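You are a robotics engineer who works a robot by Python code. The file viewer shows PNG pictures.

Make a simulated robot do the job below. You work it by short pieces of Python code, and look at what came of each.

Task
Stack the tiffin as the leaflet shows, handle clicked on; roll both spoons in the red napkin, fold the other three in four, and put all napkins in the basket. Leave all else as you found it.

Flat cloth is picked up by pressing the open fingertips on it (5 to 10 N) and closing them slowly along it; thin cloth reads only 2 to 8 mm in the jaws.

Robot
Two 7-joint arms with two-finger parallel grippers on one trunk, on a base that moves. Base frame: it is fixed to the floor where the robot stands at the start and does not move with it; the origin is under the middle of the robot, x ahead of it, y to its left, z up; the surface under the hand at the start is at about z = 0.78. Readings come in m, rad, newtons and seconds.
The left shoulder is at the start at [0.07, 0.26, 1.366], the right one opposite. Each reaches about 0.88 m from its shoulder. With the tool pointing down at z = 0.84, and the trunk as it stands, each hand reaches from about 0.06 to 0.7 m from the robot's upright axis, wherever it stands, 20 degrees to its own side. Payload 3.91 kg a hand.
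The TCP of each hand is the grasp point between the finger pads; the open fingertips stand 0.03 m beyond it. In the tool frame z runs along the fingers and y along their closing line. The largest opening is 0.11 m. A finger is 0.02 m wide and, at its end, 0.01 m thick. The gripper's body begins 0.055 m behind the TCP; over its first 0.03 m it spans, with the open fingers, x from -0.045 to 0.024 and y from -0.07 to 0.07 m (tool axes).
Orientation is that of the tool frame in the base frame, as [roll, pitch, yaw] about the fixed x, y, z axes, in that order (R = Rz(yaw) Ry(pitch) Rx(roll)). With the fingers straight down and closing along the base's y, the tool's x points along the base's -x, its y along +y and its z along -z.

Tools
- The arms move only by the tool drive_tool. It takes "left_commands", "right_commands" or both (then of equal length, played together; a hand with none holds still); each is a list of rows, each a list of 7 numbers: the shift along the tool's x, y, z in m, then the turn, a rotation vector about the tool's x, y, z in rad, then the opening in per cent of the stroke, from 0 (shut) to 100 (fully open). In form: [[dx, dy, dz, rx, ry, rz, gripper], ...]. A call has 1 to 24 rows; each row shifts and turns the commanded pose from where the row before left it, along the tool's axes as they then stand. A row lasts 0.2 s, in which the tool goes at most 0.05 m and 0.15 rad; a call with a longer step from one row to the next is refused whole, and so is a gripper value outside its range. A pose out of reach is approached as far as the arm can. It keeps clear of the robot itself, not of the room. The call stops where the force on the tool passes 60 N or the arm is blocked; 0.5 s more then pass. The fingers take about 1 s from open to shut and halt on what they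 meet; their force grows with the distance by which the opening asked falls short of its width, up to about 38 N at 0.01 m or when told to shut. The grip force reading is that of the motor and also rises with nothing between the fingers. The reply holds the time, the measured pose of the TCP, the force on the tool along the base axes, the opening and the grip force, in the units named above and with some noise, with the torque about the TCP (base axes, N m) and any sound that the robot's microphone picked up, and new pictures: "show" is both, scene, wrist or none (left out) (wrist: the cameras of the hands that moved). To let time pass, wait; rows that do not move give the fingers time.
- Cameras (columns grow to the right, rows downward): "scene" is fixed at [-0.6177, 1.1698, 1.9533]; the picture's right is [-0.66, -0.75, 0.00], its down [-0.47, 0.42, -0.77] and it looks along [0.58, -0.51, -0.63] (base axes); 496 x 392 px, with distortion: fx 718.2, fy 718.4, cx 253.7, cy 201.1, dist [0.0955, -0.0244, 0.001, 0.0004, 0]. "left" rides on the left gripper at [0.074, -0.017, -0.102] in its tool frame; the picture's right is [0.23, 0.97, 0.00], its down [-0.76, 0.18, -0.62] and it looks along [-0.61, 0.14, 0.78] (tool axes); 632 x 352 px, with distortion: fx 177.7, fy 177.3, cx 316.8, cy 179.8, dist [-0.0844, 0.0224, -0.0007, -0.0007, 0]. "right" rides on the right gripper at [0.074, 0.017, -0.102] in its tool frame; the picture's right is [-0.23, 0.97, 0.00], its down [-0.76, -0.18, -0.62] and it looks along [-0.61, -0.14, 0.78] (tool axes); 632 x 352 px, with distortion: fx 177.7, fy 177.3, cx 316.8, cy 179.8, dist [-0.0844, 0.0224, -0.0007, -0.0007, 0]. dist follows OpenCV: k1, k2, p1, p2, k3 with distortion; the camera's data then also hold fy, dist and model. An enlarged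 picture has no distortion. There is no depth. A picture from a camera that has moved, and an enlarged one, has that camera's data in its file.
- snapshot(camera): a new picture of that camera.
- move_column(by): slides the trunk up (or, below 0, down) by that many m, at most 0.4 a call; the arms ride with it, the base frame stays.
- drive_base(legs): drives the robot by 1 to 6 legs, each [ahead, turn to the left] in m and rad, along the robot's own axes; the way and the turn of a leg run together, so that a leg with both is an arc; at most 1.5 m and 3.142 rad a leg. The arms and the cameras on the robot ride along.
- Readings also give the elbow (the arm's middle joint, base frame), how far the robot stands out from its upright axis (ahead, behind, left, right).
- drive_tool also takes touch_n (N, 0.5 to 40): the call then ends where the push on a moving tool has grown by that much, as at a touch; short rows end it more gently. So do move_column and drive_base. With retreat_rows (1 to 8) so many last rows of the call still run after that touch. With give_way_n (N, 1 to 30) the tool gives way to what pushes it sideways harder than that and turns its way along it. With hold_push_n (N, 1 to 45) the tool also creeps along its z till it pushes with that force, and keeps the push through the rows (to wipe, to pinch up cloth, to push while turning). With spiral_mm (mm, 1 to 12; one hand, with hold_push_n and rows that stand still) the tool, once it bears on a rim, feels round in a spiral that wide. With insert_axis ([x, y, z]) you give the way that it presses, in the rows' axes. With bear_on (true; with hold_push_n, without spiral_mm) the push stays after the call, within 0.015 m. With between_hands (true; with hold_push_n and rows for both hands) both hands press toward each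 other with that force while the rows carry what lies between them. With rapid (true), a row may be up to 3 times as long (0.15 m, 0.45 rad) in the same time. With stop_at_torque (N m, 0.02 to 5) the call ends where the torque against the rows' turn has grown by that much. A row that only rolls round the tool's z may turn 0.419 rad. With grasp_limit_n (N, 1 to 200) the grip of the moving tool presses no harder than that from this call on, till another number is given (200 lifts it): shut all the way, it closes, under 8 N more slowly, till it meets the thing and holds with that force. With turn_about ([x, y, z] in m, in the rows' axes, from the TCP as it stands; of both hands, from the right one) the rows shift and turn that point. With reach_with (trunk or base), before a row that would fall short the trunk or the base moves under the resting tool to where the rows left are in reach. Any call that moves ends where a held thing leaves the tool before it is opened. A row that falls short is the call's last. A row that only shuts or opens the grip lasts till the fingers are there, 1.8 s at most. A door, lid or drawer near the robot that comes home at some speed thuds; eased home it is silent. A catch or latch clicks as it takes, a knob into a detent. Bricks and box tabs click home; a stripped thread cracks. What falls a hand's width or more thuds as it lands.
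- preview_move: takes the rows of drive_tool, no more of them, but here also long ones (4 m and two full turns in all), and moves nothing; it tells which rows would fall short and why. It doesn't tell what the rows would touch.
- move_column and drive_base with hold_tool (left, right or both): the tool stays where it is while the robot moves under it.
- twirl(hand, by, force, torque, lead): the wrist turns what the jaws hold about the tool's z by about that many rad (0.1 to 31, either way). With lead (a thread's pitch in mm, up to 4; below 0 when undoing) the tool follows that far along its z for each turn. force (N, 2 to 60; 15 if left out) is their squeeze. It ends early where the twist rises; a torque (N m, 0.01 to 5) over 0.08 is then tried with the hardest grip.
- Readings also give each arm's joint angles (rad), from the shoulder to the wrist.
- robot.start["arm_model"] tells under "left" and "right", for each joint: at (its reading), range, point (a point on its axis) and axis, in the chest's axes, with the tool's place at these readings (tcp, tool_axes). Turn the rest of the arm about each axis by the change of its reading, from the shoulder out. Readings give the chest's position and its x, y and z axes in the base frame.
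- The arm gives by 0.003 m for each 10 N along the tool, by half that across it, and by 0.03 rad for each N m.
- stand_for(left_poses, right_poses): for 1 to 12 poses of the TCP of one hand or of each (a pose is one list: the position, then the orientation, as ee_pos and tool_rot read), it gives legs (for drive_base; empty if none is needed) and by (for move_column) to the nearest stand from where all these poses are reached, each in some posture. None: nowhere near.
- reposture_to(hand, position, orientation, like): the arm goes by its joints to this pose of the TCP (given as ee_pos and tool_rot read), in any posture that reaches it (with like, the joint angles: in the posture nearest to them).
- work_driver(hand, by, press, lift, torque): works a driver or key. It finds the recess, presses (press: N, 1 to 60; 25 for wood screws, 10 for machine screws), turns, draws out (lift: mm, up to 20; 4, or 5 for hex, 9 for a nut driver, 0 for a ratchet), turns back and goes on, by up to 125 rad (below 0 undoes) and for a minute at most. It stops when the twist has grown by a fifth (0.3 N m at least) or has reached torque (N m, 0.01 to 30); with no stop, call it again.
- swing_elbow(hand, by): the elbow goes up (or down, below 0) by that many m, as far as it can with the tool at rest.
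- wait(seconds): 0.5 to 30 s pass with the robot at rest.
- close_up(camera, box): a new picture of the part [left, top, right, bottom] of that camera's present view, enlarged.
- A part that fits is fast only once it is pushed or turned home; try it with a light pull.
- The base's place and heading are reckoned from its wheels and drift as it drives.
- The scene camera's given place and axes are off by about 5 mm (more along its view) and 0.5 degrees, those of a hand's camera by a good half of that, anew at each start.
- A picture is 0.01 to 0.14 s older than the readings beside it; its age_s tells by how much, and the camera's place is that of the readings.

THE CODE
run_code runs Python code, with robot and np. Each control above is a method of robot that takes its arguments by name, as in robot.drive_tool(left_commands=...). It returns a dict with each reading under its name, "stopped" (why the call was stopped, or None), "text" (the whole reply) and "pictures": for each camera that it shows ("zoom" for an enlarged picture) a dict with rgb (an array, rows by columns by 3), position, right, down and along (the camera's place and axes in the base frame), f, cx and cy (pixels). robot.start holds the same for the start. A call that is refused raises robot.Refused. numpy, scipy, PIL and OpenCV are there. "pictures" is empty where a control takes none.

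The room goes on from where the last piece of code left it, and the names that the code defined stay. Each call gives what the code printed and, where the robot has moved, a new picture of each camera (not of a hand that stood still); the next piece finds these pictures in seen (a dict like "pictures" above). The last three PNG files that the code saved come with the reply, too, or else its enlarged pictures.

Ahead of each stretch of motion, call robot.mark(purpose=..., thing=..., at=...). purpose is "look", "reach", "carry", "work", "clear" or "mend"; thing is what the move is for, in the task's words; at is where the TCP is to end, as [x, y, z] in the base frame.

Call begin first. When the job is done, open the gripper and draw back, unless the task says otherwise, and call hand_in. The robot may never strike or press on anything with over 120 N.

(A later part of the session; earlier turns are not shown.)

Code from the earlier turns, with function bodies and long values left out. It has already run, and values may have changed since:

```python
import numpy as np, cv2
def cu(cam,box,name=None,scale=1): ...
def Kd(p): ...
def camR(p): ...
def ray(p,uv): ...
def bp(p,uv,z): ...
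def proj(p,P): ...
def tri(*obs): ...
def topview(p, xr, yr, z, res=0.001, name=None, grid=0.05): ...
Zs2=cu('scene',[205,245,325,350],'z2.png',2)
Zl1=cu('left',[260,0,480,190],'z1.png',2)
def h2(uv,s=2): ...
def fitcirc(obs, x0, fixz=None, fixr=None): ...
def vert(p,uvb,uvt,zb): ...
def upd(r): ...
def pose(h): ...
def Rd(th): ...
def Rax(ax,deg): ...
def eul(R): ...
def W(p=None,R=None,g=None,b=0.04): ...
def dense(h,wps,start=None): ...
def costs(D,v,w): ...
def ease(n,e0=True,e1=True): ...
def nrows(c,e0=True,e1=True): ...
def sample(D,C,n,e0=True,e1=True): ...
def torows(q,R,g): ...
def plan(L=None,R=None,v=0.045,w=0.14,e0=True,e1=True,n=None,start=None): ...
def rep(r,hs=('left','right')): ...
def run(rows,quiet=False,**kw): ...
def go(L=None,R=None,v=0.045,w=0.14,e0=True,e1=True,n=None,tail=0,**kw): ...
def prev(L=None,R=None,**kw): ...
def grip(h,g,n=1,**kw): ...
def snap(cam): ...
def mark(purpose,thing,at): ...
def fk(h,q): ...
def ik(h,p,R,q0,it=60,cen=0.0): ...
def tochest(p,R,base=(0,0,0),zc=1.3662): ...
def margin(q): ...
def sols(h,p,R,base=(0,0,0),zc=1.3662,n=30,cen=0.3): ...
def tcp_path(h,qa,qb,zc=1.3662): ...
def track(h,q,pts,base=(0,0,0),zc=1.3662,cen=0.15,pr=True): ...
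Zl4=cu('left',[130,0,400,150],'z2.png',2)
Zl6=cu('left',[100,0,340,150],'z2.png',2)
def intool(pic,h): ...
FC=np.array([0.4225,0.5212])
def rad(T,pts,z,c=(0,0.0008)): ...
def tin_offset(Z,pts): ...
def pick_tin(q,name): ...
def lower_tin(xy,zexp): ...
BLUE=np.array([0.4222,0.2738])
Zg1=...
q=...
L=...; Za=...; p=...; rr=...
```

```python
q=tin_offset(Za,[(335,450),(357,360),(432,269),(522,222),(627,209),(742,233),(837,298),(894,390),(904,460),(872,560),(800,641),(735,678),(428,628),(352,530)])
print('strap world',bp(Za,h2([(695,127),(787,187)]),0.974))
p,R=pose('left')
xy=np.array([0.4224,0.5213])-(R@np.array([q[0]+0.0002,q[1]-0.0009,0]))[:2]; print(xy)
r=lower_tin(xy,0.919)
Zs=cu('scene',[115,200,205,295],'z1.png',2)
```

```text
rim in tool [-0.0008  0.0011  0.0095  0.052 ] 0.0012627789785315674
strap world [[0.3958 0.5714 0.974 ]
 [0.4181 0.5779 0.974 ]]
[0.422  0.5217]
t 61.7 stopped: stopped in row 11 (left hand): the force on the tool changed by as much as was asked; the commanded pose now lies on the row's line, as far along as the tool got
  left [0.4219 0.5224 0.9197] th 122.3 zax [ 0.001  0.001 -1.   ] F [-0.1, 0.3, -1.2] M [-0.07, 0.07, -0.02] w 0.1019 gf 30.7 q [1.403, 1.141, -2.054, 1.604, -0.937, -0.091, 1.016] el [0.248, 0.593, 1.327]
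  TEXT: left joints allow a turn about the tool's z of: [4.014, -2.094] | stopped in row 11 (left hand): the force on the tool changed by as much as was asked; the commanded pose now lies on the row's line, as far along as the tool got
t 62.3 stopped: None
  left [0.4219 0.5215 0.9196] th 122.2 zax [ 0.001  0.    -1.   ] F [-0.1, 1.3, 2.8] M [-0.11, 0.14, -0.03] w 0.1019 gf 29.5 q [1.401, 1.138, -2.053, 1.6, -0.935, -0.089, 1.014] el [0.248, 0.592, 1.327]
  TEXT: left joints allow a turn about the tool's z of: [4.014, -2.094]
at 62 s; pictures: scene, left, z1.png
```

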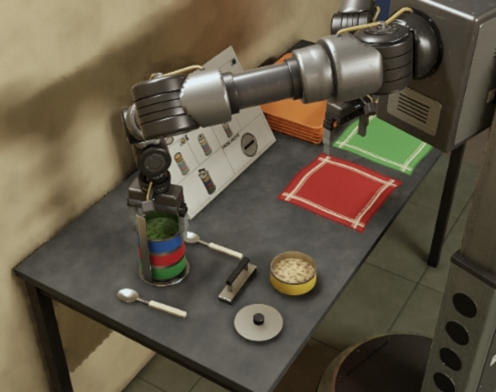

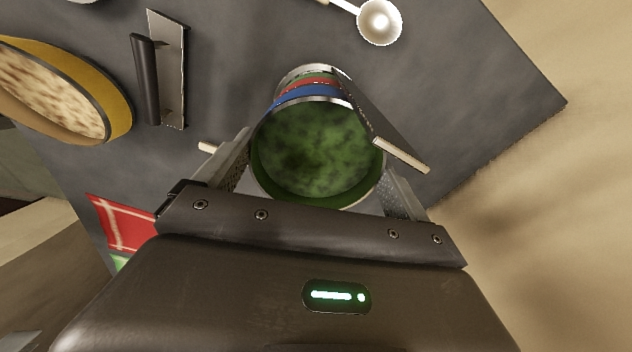

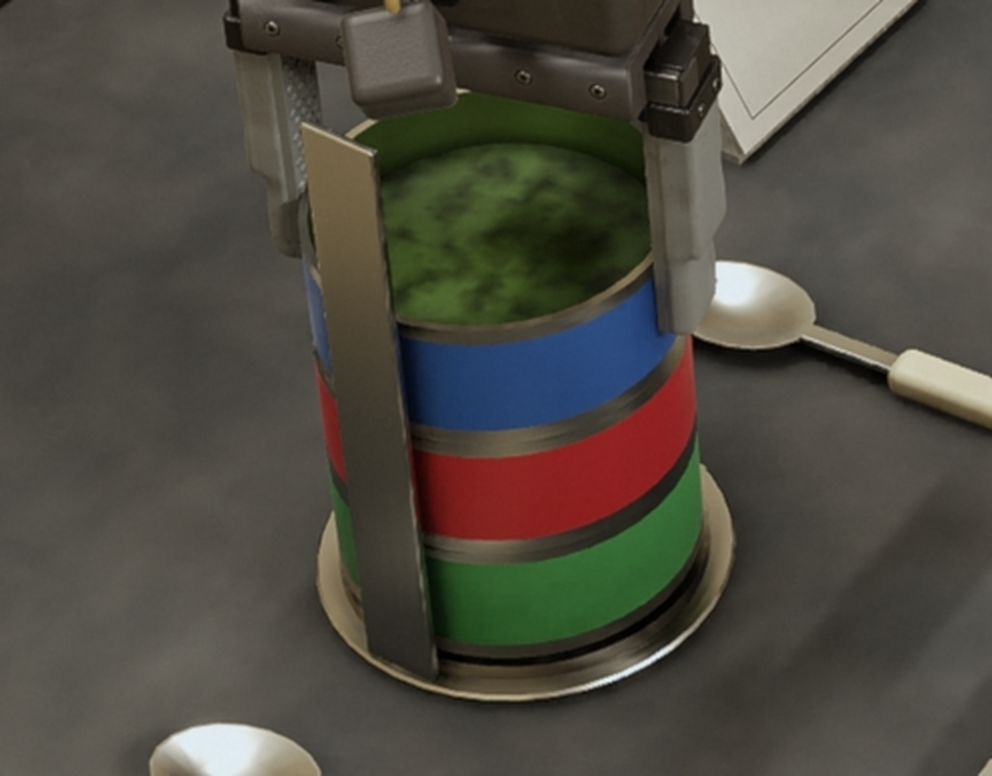

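```python
mark('clear','blue tin',[*FC,1.02])
r=grip('left',100,quiet=True)
p,R=pose('left')
YEL=np.array([0.1915,0.3255])
L=[W([p[0],p[1],1.025],b=0.03),W([0.32,0.46,1.015],Rd(121.5),b=0.06),W([*YEL,0.90],b=0.03),W([*YEL,0.874])]
rr=prev(L=L)
if 'fall short' not in rr['text']:
    mark('reach','yellow tin',[*YEL,0.834])
    r=go(L=L)
    Zg1=cu('left',[220,60,440,230],'z1.png',2)
```

```text
12 rows; every row is in reach
t 66.2 stopped: None
  left [0.1911 0.3254 0.8715] th 121.4 zax [ 0.005  0.003 -1.   ] F [0.1, 0.6, 0.2] M [-0.07, -0.01, 0.0] w 0.1102 gf 0.2 q [0.998, 0.953, -2.176, 2.316, -0.829, -0.935, 1.642] el [0.262, 0.554, 1.227]
  TEXT: left joints allow a turn about the tool's z of: [4.538, -1.396]
at 66 s; pictures: scene, left, z1.png
```

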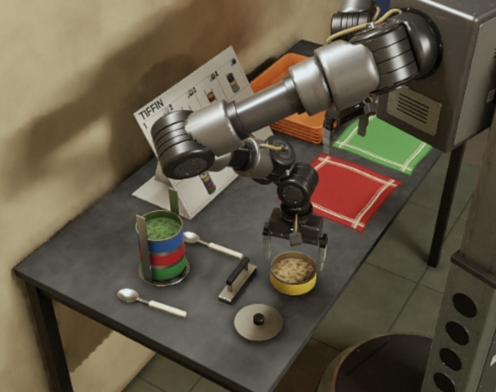

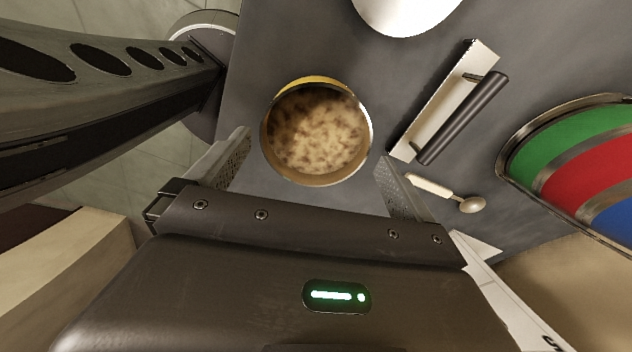

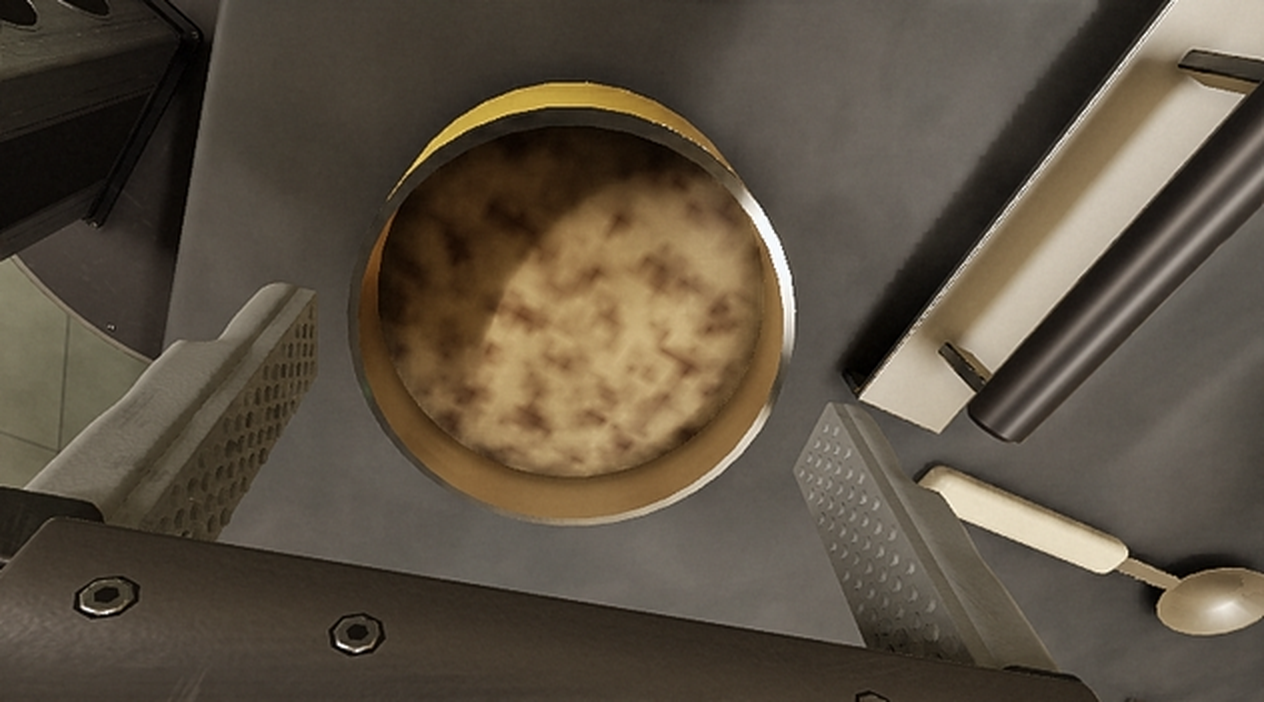

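```python
q=tin_offset(Zg1,[(348,310),(368,230),(435,152),(565,107),(685,137),(765,208),(797,310),(765,418),(685,495),(575,525),(465,497),(383,422)])
Zh1=cu('left',[370,20,530,180],'z2.png',2)
if pick_tin(q,'yellow tin'):
    p,R=pose('left')
    mark('carry','yellow tin',[*FC,0.96])
    L=[W([p[0],p[1],0.905],b=0.025),W([0.30,0.455,1.043],b=0.05),W([*FC,1.043],Rd(122))]
    rr=prev(L=L,v=0.038)
    if 'fall short' not in rr['text']:
        r=go(L=L,v=0.038,tail=1)
        Za=cu('left',[240,50,400,215],'z1.png',2)
```

```text
rim in tool [ 0.0007 -0.0004  0.0474  0.052 ] 0.0006679649019164929
tg [np.float64(0.19052025803302614), np.float64(0.32649733107097495), 0.834]
t 68.1 stopped: None
  left [0.1909 0.3259 0.8345] th 121.8 zax [-0.002 -0.004 -1.   ] F [0.1, 0.3, 0.3] M [-0.03, -0.01, -0.01] w 0.1102 gf 0.0 q [0.895, 0.956, -2.138, 2.19, -0.672, -0.902, 1.456] el [0.247, 0.554, 1.2091]
  TEXT: left joints allow a turn about the tool's z of: [4.538, -1.571]
t 68.9 stopped: None
  left [0.191  0.3264 0.8347] th 121.9 zax [-0.004 -0.005 -1.   ] F [0.4, 1.0, 0.8] M [-0.15, -0.11, 0.04] w 0.1033 gf 30.0 q [0.895, 0.958, -2.136, 2.19, -0.67, -0.899, 1.454] el [0.246, 0.555, 1.21]
  TEXT: left joints allow a turn about the tool's z of: [4.538, -1.571]
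13 rows; every row is in reach
t 72.1 stopped: None
  left [0.4232 0.5192 1.0436] th 121.7 zax [ 0.002  0.004 -1.   ] F [-0.2, 0.4, -2.1] M [-0.06, -0.03, -0.01] w 0.1033 gf 29.2 q [1.677, 1.248, -1.953, 1.799, -1.29, -0.035, 1.094] el [0.218, 0.61, 1.377]
  TEXT: left joints allow a turn about the tool's z of: [4.189, -1.92]
at 72 s; pictures: scene, left, z2.png, z1.png
```

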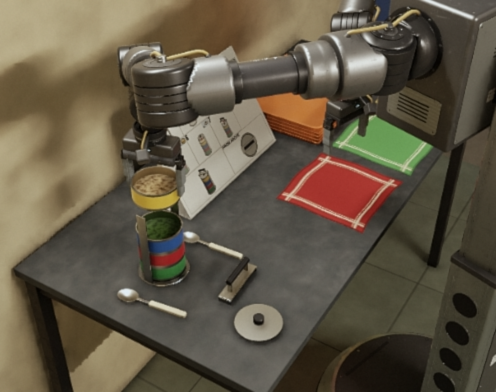

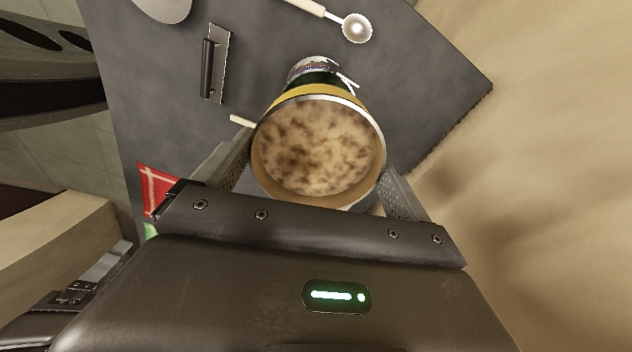

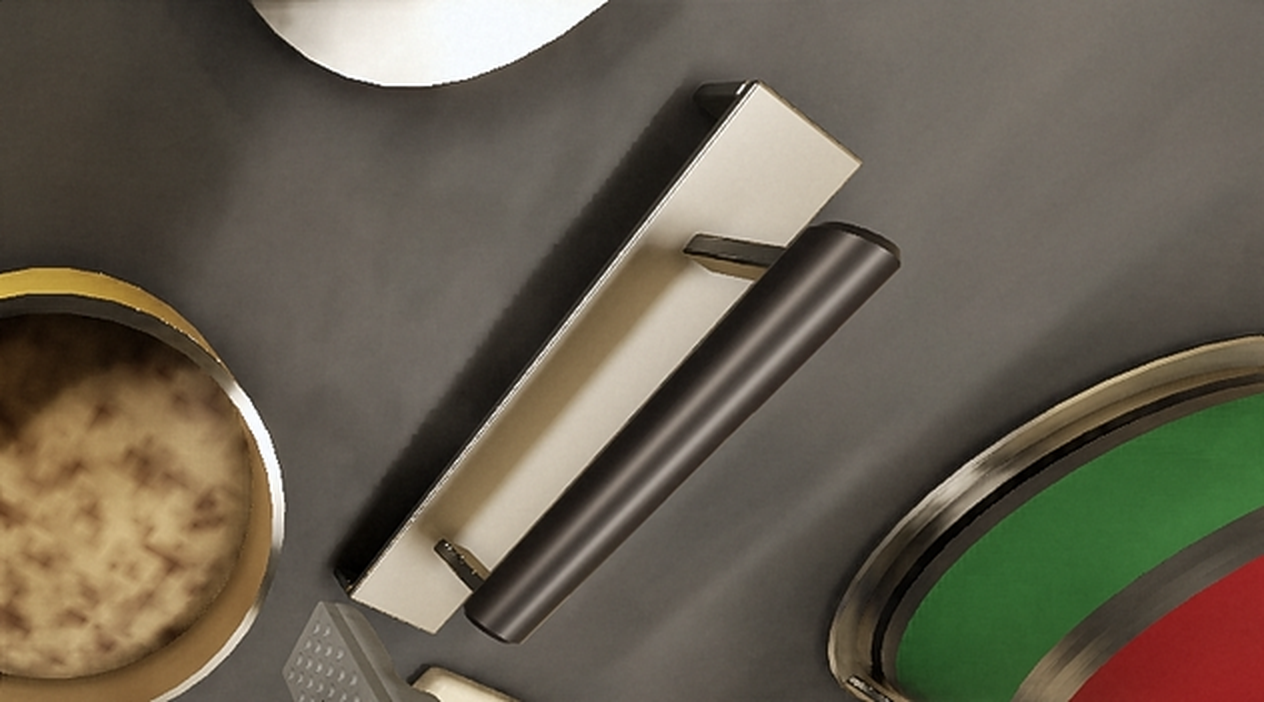

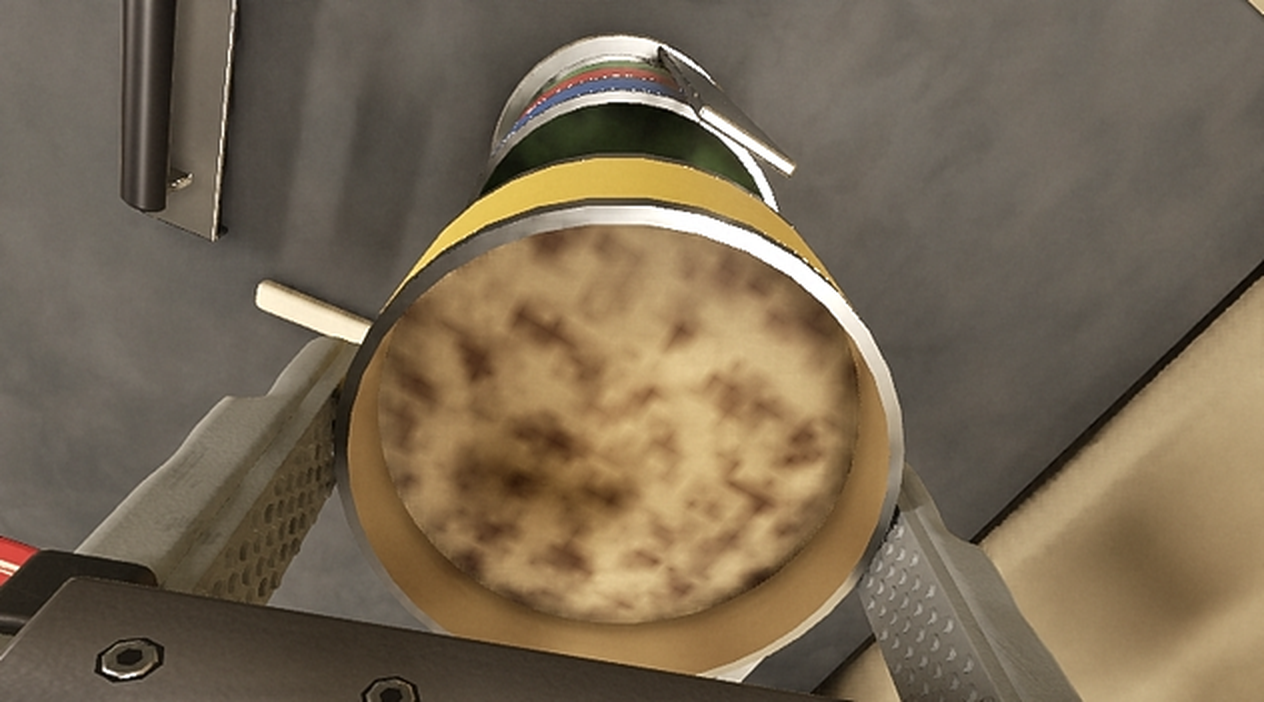

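```python
q=tin_offset(Za,[(333,445),(356,355),(432,264),(522,217),(627,204),(742,228),(837,293),(894,385),(904,455),(872,555),(800,637),(735,674),(428,624),(351,525)])
print('strap world',bp(Za,h2([(701,111),(793,171)]),0.974))
p,R=pose('left')
xy=np.array([0.4224,0.5213])-(R@np.array([q[0]+0.0002,q[1]-0.0009,0]))[:2]; print(xy)
r=lower_tin(xy,0.961)
Zs=cu('scene',[110,180,205,295],'z1.png',2)
```

```text
rim in tool [-0.0002  0.0008  0.01    0.052 ] 0.0011769673586086715
strap world [[0.3957 0.5711 0.974 ]
 [0.4179 0.5777 0.974 ]]
[0.4225 0.5213]
t 76.2 stopped: stopped in row 8 (left hand): the force on the tool changed by as much as was asked; the commanded pose now lies on the row's line, as far along as the tool got
  left [0.4223 0.5216 0.9617] th 121.7 zax [-0.002  0.001 -1.   ] F [-0.1, 0.5, -1.1] M [-0.06, 0.03, -0.01] w 0.1033 gf 29.5 q [1.504, 1.187, -2.032, 1.684, -1.054, -0.082, 1.035] el [0.236, 0.601, 1.347]
  TEXT: left joints allow a turn about the tool's z of: [4.014, -1.92] | stopped in row 8 (left hand): the force on the tool changed by as much as was asked; the commanded pose now lies on the row's line, as far along as the tool got
t 76.9 stopped: None
  left [0.422  0.5212 0.9615] th 121.7 zax [-0.003 -0.002 -1.   ] F [0.2, 0.9, 2.9] M [-0.21, 0.17, -0.02] w 0.1033 gf 29.2 q [1.501, 1.185, -2.032, 1.679, -1.052, -0.077, 1.033] el [0.237, 0.6, 1.346]
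  TEXT: left joints allow a turn about the tool's z of: [4.014, -1.92]
at 77 s; pictures: scene, left, z1.png
```

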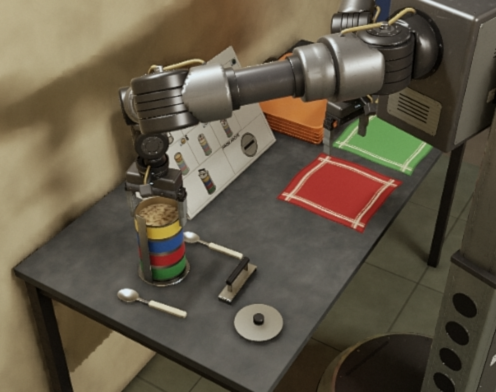

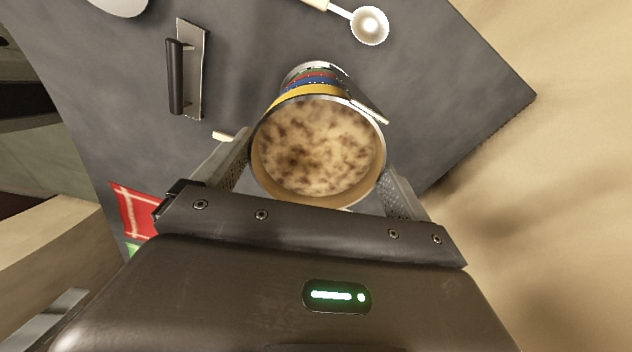

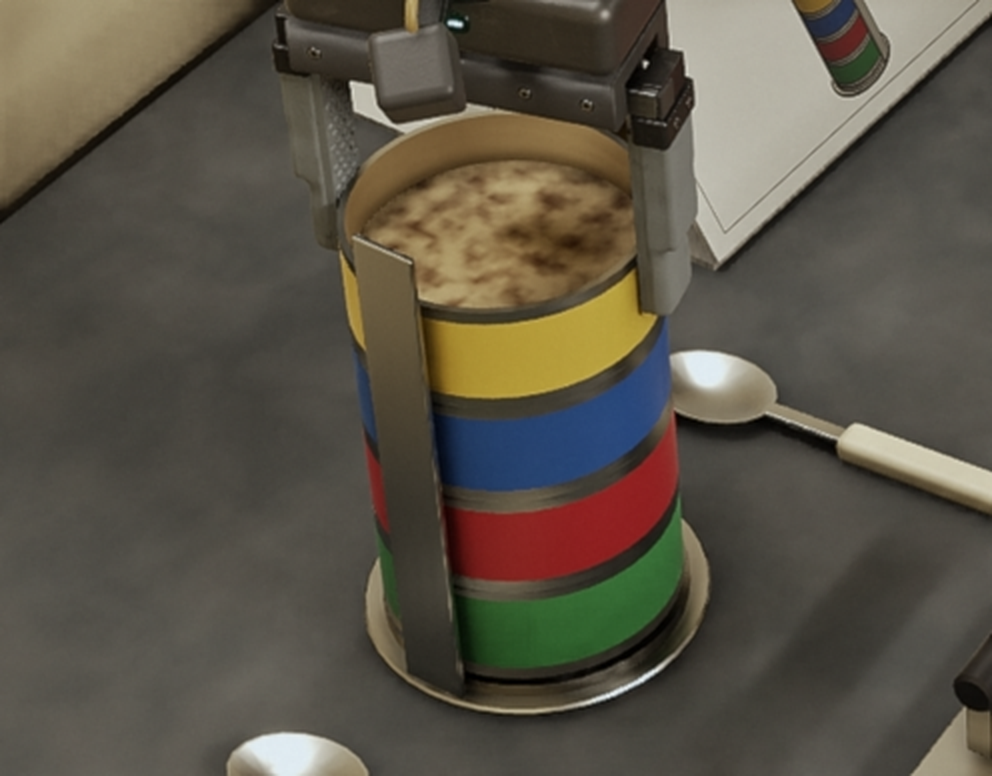

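```python
lid6=h2([(178,75),(200,13),(310,8),(420,85),(485,200),(497,265),(470,330),(420,350),(330,315),(230,215)])
lid4=h2([(403,3),(460,68),(540,98),(600,73),(640,5)])
print(fitcirc([(Zl6,lid6),(Zl4,lid4)],[0.15,0.47,0.787,0.052]),fitcirc([(Zl6,lid6)],[0.15,0.47,0.787,0.052],fixr=0.052))
kn=h2([(277,165),(295,148),(330,162),(350,200),(335,230),(300,212)])
for z in (0.80,0.805): print(fitcirc([(Zl6,kn)],[0.15,0.47,0.787,0.012],fixz=z))
print(vert(Zs2,h2((448,597)),h2((448,566)),0.786))
mark('clear','yellow tin',[*FC,1.02])
r=grip('left',100,quiet=True)
p,R=pose('left')
LID=np.array([0.150,0.4675])
L=[W([p[0],p[1],1.022],b=0.025),W([0.30,0.485,1.0],Rd(121.5),g=70,b=0.05),W([0.17,0.468,0.875],g=45,b=0.02),W([*LID,0.853])]
rr=prev(L=L)
if 'fall short' not in rr['text']:
    mark('reach','lid',[*LID,0.819])
    r=go(L=L)
    Zg1=cu('left',[240,50,400,200],'z1.png',2)
```

```text
(array([0.1464, 0.4704, 0.7837, 0.0522]), np.float64(0.001205163289668229)) (array([0.1475, 0.4717, 0.786 , 0.052 ]), np.float64(0.0012330838351167217))
(array([0.1468, 0.4704, 0.8   , 0.0119]), np.float64(0.0007406348721156857))
(array([0.1494, 0.4733, 0.805 , 0.0118]), np.float64(0.0007305871790215194))
(array([0.1323, 0.4932, 0.786 ]), array([0.1323, 0.4933, 0.7992]))
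11 rows; every row is in reach
t 80.6 stopped: None
  left [0.1508 0.4658 0.8503] th 121.8 zax [ 0.006  0.003 -1.   ] F [0.0, 0.3, 0.4] M [-0.04, -0.01, 0.0] w 0.0493 gf 0.0 q [0.815, 1.408, -2.14, 2.11, -0.305, -0.635, 0.829] el [0.122, 0.629, 1.3]
  TEXT: left joints allow a turn about the tool's z of: [3.84, -2.094]
at 81 s; pictures: scene, left, z1.png
```

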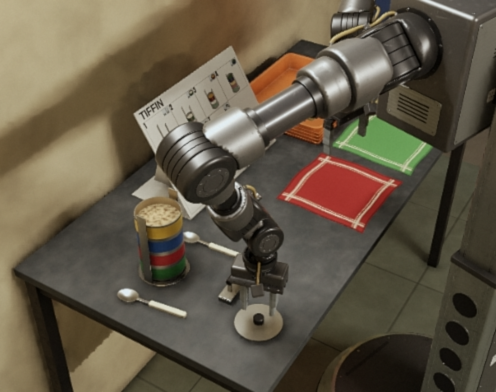

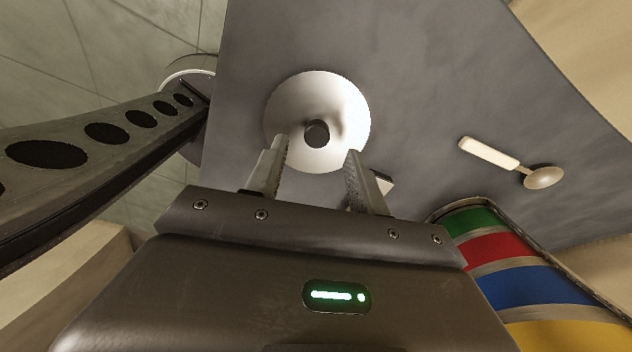

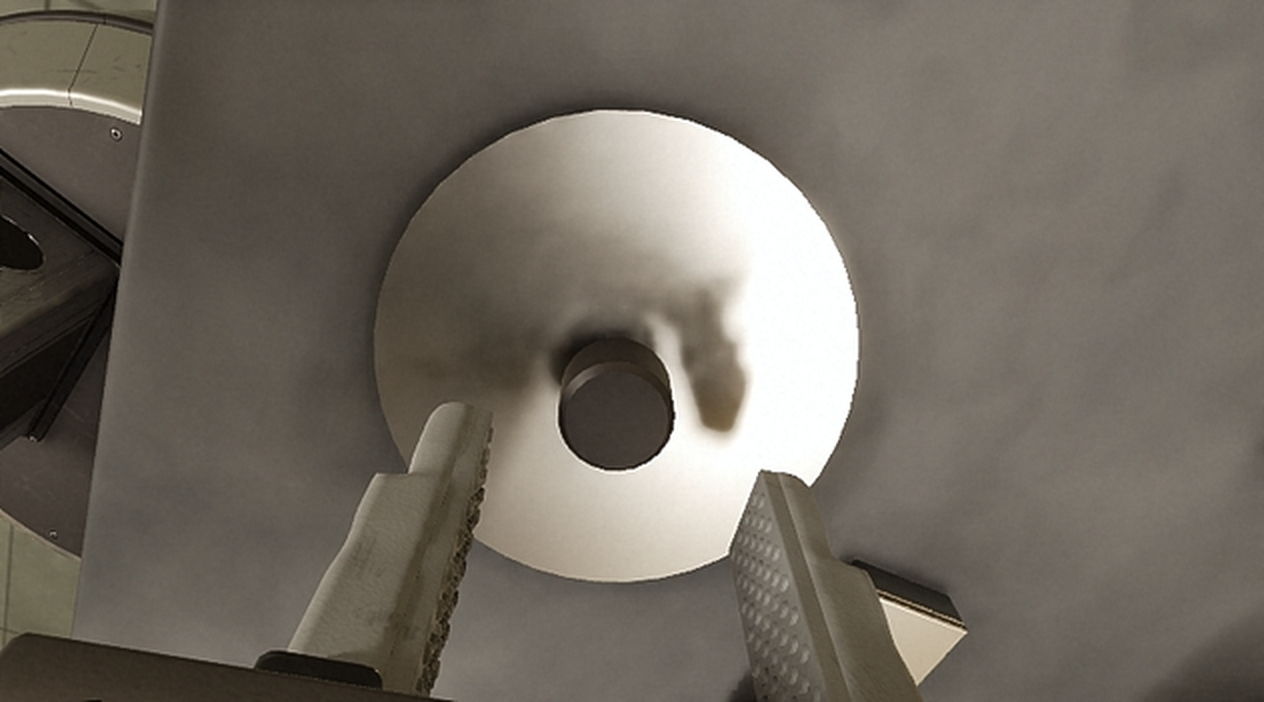

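```python
q=tin_offset(Zg1,[(374,345),(395,245),(470,158),(615,109),(750,150),(830,235),(859,340),(840,435),(720,560),(615,582),(490,550),(400,455)])
p,R=pose('left'); c=p+R@np.array([q[0]+0.0005,q[1]-0.0005,q[2]]); print(c)
tg=[c[0],c[1],c[2]+0.033]
mark('reach','lid',tg)
r=go(L=[W(tg,Rd(121.5))],touch_n=4)
if not r['stopped']:
    r=grip('left',0,grasp_limit_n=25)
    p,R=pose('left'); ZLID=p[2]
    mark('carry','lid',[*FC,0.99])
    L=[W([p[0]+0.005,p[1],0.875],b=0.025),W([0.30,0.47,1.025],b=0.05),W([*FC,1.025],Rd(122))]
    rr=prev(L=L,v=0.04)
    if 'fall short' not in rr['text'] and r['left_gripper_width']>0.018:
        r=go(L=L,v=0.04,tail=1)
        Za=cu('left',[240,50,400,215],'z1.png',2)
```

```text
rim in tool [ 0.0067 -0.0014  0.0629  0.052 ] 0.00036426768170216145
[0.1457 0.4711 0.7873]
t 82.3 stopped: None
  left [0.1447 0.4711 0.8206] th 121.8 zax [-0.001 -0.004 -1.   ] F [0.1, 0.3, 0.4] M [-0.04, 0.0, 0.0] w 0.0493 gf 0.0 q [0.749, 1.349, -2.15, 2.009, -0.216, -0.588, 0.799] el [0.132, 0.624, 1.28]
  TEXT: left joints allow a turn about the tool's z of: [3.84, -2.094]
t 84.1 stopped: None
  left [0.1454 0.4709 0.8205] th 121.3 zax [ 0.002 -0.001 -1.   ] F [0.8, 0.9, 1.8] M [-0.09, 0.05, 0.0] w 0.023 gf 21.8 q [0.747, 1.347, -2.15, 2.011, -0.211, -0.597, 0.789] el [0.132, 0.623, 1.28]
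  TEXT: left joints allow a turn about the tool's z of: [3.84, -2.094]
12 rows; every row is in reach
t 86.9 stopped: None
  left [0.4238 0.5218 1.0246] th 122.2 zax [-0.007  0.    -1.   ] F [0.0, 0.4, -0.5] M [-0.05, 0.0, -0.01] w 0.023 gf 21.6 q [1.424, 1.251, -1.672, 1.745, -1.347, -0.084, 1.049] el [0.216, 0.61, 1.347]
  TEXT: left joints allow a turn about the tool's z of: [4.014, -1.92]
at 87 s; pictures: scene, left, z1.png
```

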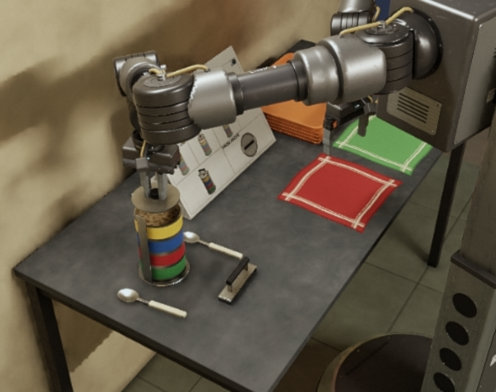

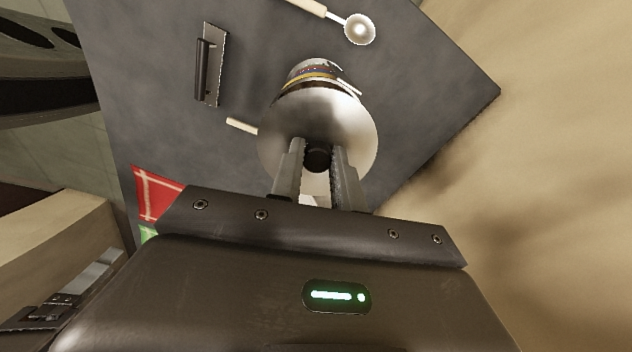

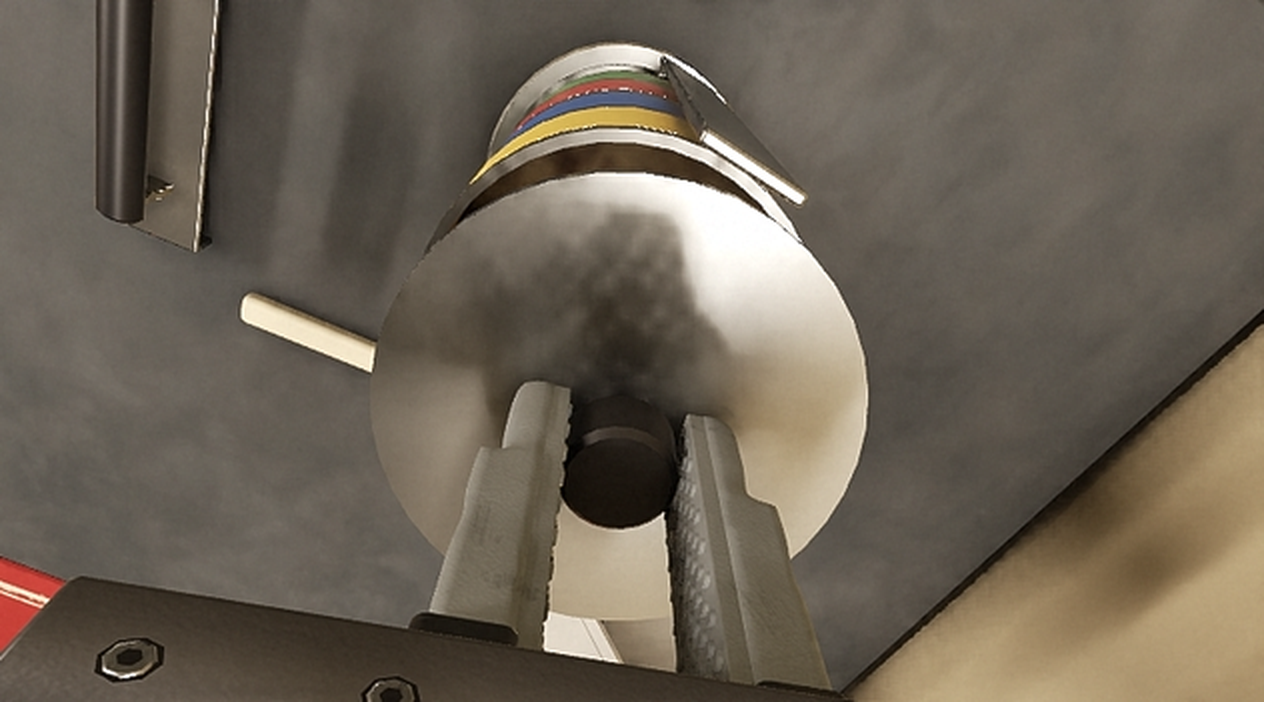

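```python
q=tin_offset(Za,[(370,400),(390,305),(460,220),(540,180),(620,172),(720,192),(800,243),(850,315),(869,400),(845,495),(795,555),(620,620),(445,558),(390,485)])
print('strap world',bp(Za,h2([(704,135),(804,200)]),0.974))
print('yellow rim',fitcirc([(Za,h2([(430,245),(480,180),(540,143),(620,127),(690,140),(790,220)]))],[0.42,0.52,0.95,0.052],fixz=0.9515,fixr=0.052))
p,R=pose('left')
xy=np.array([0.4222,0.5213])-(R@np.array([q[0]+0.0002,q[1]-0.0007,0]))[:2]; print(xy)
r=lower_tin(xy,0.9885)
Zs=cu('scene',[110,170,205,265],'z1.png',2)
Za=cu('left',[240,50,400,215],'z2.png',2)
```

```text
rim in tool [-0.      0.0006  0.0334  0.052 ] 0.00048897099707787
strap world [[0.396  0.5715 0.974 ]
 [0.418  0.5781 0.974 ]]
yellow rim (array([0.4231, 0.5222, 0.9515, 0.052 ]), np.float64(0.00026524076304654254))
[0.4224 0.5212]
t 89.2 stopped: stopped in row 4 (left hand): the force on the tool changed by as much as was asked; the commanded pose now lies on the row's line, as far along as the tool got
  left [0.4225 0.5225 0.9881] th 122.3 zax [ 0.006  0.    -1.   ] F [0.1, 0.3, -0.5] M [-0.04, 0.0, 0.0] w 0.023 gf 21.5 q [1.335, 1.239, -1.686, 1.712, -1.241, -0.126, 1.019] el [0.217, 0.608, 1.333]
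  TEXT: left joints allow a turn about the tool's z of: [4.014, -1.92] | stopped in row 4 (left hand): the force on the tool changed by as much as was asked; the commanded pose now lies on the row's line, as far along as the tool got
t 89.9 stopped: None
  left [0.4216 0.5216 0.9881] th 122.2 zax [ 0.006  0.    -1.   ] F [0.1, 0.3, 3.1] M [-0.08, 0.08, 0.0] w 0.023 gf 22.1 q [1.333, 1.237, -1.686, 1.71, -1.237, -0.126, 1.019] el [0.218, 0.608, 1.333]
  TEXT: left joints allow a turn about the tool's z of: [4.014, -1.92]
at 90 s; pictures: scene, left, z1.png, z2.png
```

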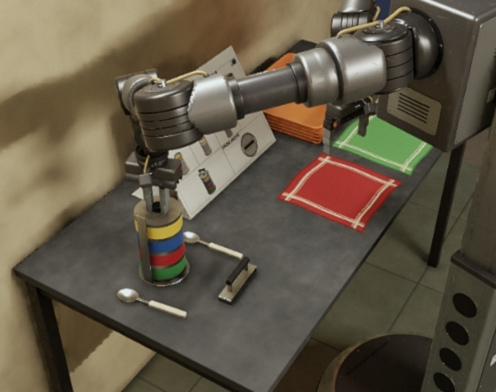

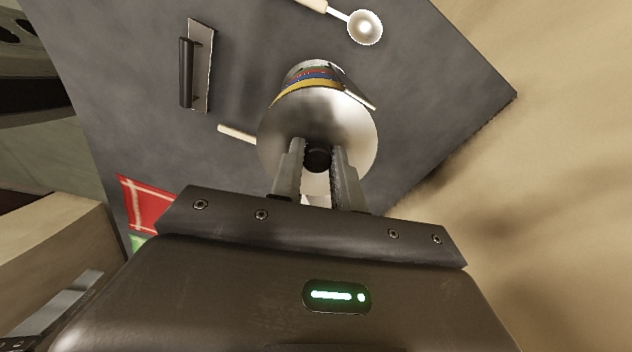

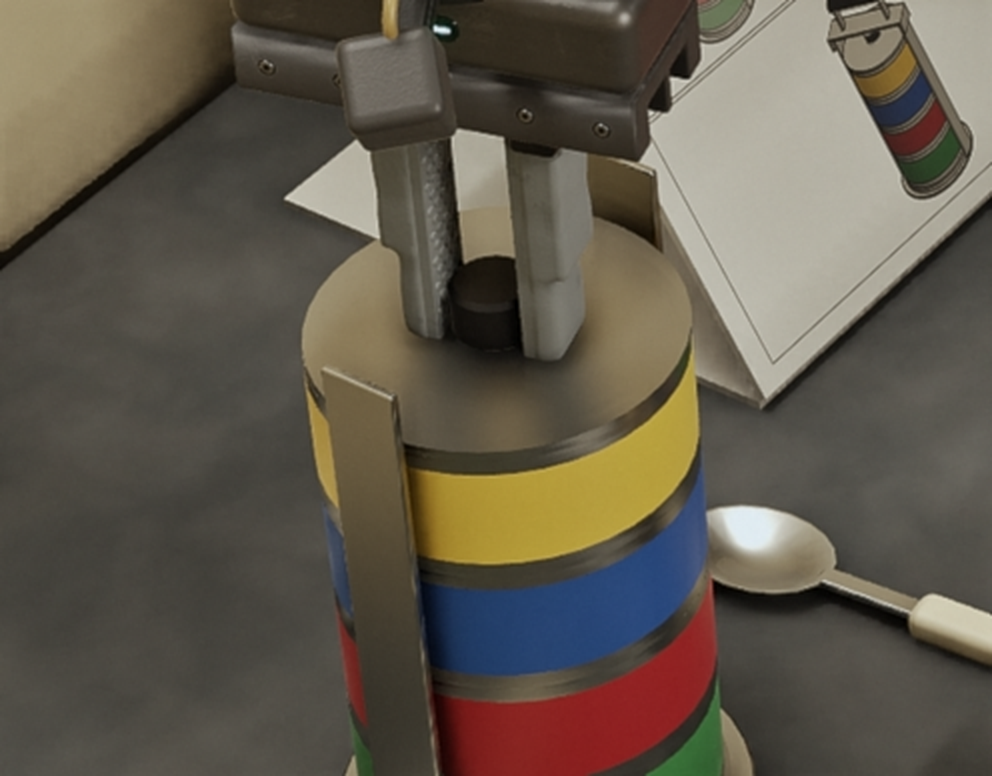

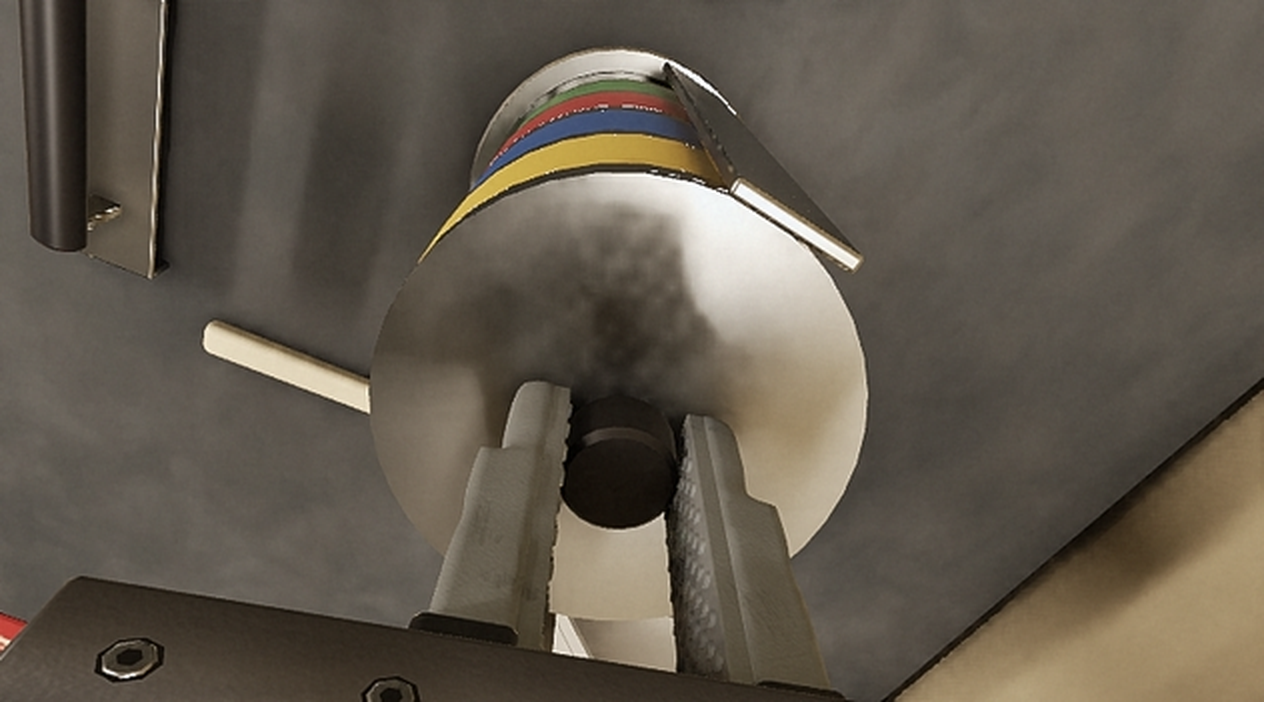

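```python
C=[]
for a,b,c in (((356,93),(488,403),(351,597)),((371,202),(546,456),(436,632)),((707,27),(646,168),(753,81)),((696,146),(708,240),(862,163))):
    X,e=tri((Zl1,h2(a)),(Zl4,h2(b)),(Zh1,h2(c))); C.append(X); print(X,e)
C=np.array(C); HC=C.mean(0); d=(C[2]+C[3]-C[0]-C[1])/2; HTH=np.degrees(np.arctan2(d[1],d[0])); print(HC,np.linalg.norm(d),HTH)
print('bar ends',tri((Zh1,h2((492,620))),(Zl4,h2((510,413))),(Zl1,h2((407,134)))),tri((Zh1,h2((862,245))),(Zl4,h2((630,245))),(Zl1,h2((683,87)))))
mark('clear','lid',[*FC,1.02])
r=grip('left',48,quiet=True)
p,R=pose('left')
L=[W([p[0],p[1],1.022],b=0.025),W([0.31,0.455,1.01],Rd(114),b=0.06),W([HC[0],HC[1],0.94],Rd(HTH),b=0.04),W([HC[0],HC[1],0.878])]
rr=prev(L=L)
if 'fall short' not in rr['text']:
    mark('reach','handle',[HC[0],HC[1],0.825])
    r=go(L=L)
    Zg1=cu('left',[220,30,420,215],'z1.png',2)
```

```text
[0.2726 0.3654 0.7926] [0.0009 0.0006 0.0008]
[0.3019 0.3762 0.7921] [0.0006 0.0005 0.0002]
[0.2288 0.4797 0.7907] [0.0006 0.0005 0.0003]
[0.2582 0.4913 0.7914] [0.0008 0.0006 0.0004]
[0.2654 0.4282 0.7917] 0.12276276644646007 110.89233967947303
bar ends (array([0.28  , 0.3875, 0.8238]), array([0.0006, 0.0007, 0.0001])) (array([0.2499, 0.4688, 0.8252]), array([0.0009, 0.0007, 0.0014]))
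9 rows; every row is in reach
t 93.0 stopped: None
  left [0.2653 0.428  0.8768] th 111.1 zax [ 0.001  0.002 -1.   ] F [-0.2, 0.3, 0.4] M [-0.03, -0.03, 0.0] w 0.0529 gf 0.1 q [0.949, 1.246, -1.845, 2.087, -0.846, -0.564, 1.019] el [0.186, 0.609, 1.28]
  TEXT: left joints allow a turn about the tool's z of: [4.014, -1.92]
at 93 s; pictures: scene, left, z1.png
```

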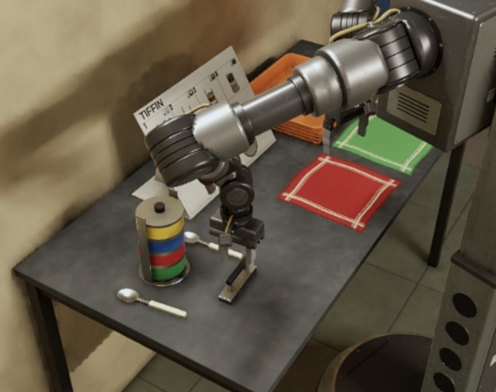

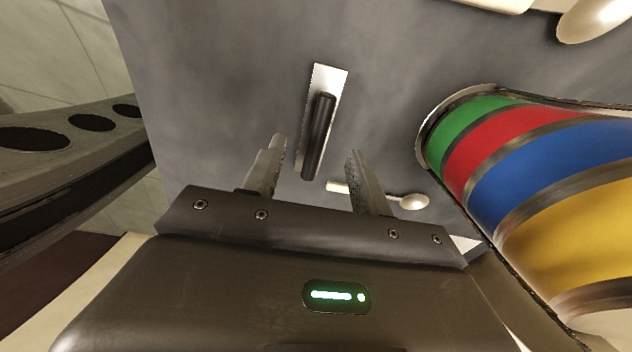

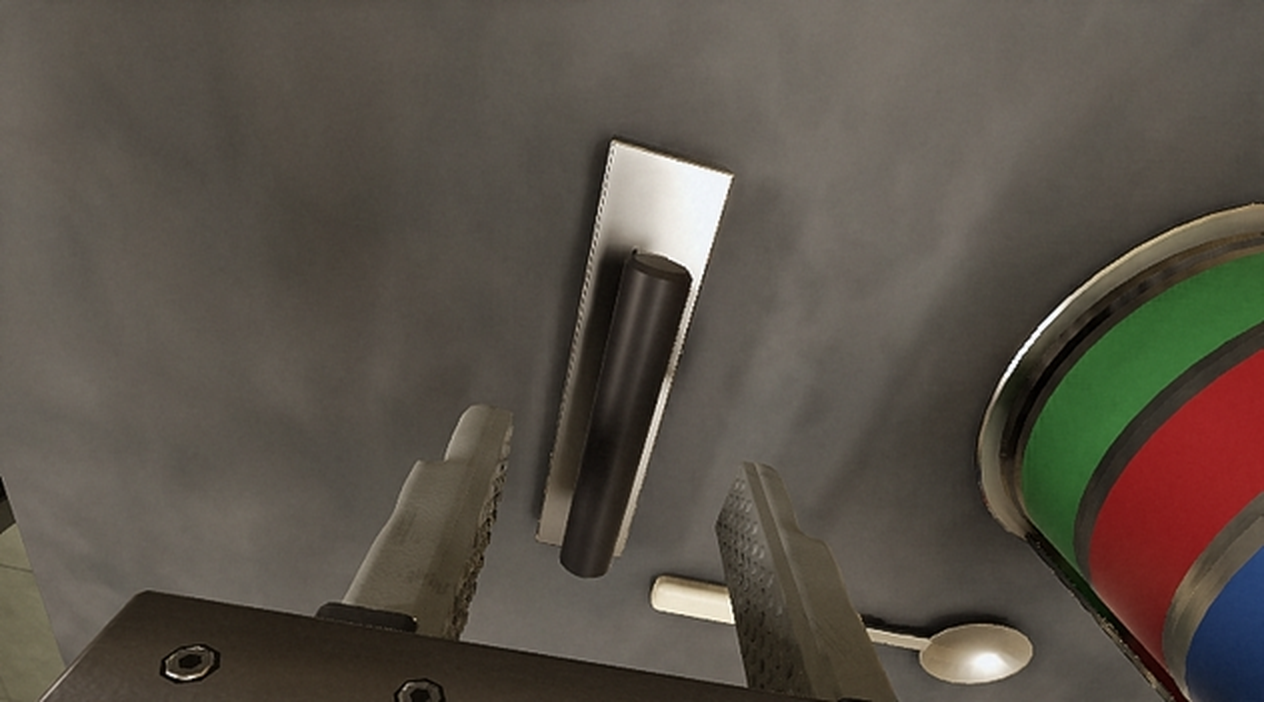

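```python
T=intool(Zg1,'left'); p,R=pose('left')
pts=h2([(611,138),(735,175),(621,558),(536,540)])
for z in (0.083,0.085,0.087):
    P=bp(T,pts,z); print(z,P.mean(0),np.linalg.norm(P[0]-P[3]),np.linalg.norm(P[1]-P[2]),np.linalg.norm(P[0]-P[1]),np.degrees(np.arctan2(*(P[0]+P[1]-P[2]-P[3])[[1,0]])))
P=bp(T,pts,0.0845); c=p+R@(P.mean(0)+[0.0003,-0.0003,0]); print(c)
tg=[c[0],c[1],0.8245]
r=go(L=[W(tg,Rd(HTH),g=36)],touch_n=4,v=0.02)
if not r['stopped']:
    r=grip('left',0,grasp_limit_n=200)
    Zh2=cu('left',[250,30,400,215],'z2.png',2)
    Zs=cu('scene',[205,235,275,310],'z3.png',2)
    p,R=pose('left')
    mark('carry','handle',[*FC,1.008])
    L=[W([p[0],p[1],0.93],b=0.05),W([0.31,0.48,1.038],b=0.05),W([*FC,1.038],Rd(106.5))]
    rr=prev(L=L,v=0.04)
    if 'fall short' not in rr['text'] and r['left_gripper_width']>0.01:
        r=go(L=L,v=0.04,tail=1)
        Za=cu('left',[250,30,400,215],'z1.png',2)
```

```text
0.083 [ 0.0002 -0.0003  0.083 ] 0.12214092011976468 0.12264612922064748 0.03170743241389214 0.017739843420422223
0.085 [-0.0006 -0.0001  0.085 ] 0.12346422369636019 0.12397490635196542 0.03205095822552695 0.0177398434204227
0.087 [-0.0014  0.      0.087 ] 0.12478752727295568 0.12530368348328344 0.03239448403716175 0.01773984342042157
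[0.2649 0.428  0.7923]
t 95.5 stopped: None
  left [0.2648 0.4275 0.8247] th 111.0 zax [-0.001  0.002 -1.   ] F [0.2, 0.3, 0.3] M [-0.02, 0.01, 0.0] w 0.041 gf 0.1 q [0.838, 1.168, -1.855, 1.934, -0.693, -0.559, 0.911] el [0.195, 0.597, 1.249]
  TEXT: left joints allow a turn about the tool's z of: [4.014, -2.094]
t 96.0 stopped: None
  left [0.2648 0.4277 0.8245] th 111.0 zax [-0.001  0.002 -1.   ] F [0.2, 0.0, 0.6] M [-0.01, 0.03, -0.02] w 0.0313 gf 37.7 q [0.838, 1.168, -1.855, 1.932, -0.691, -0.557, 0.909] el [0.195, 0.597, 1.249]
  TEXT: left joints allow a turn about the tool's z of: [4.014, -2.094]
11 rows; every row is in reach
t 98.8 stopped: None
  left [0.4231 0.5216 1.0376] th 106.6 zax [-0.003 -0.004 -1.   ] F [-0.2, 0.2, -0.7] M [-0.02, -0.04, 0.0] w 0.031 gf 38.7 q [1.529, 1.264, -1.742, 1.778, -1.368, -0.051, 0.799] el [0.213, 0.612, 1.354]
  TEXT: left joints allow a turn about the tool's z of: [3.84, -2.094]
at 99 s; pictures: scene, left, z2.png, z3.png, z1.png
```

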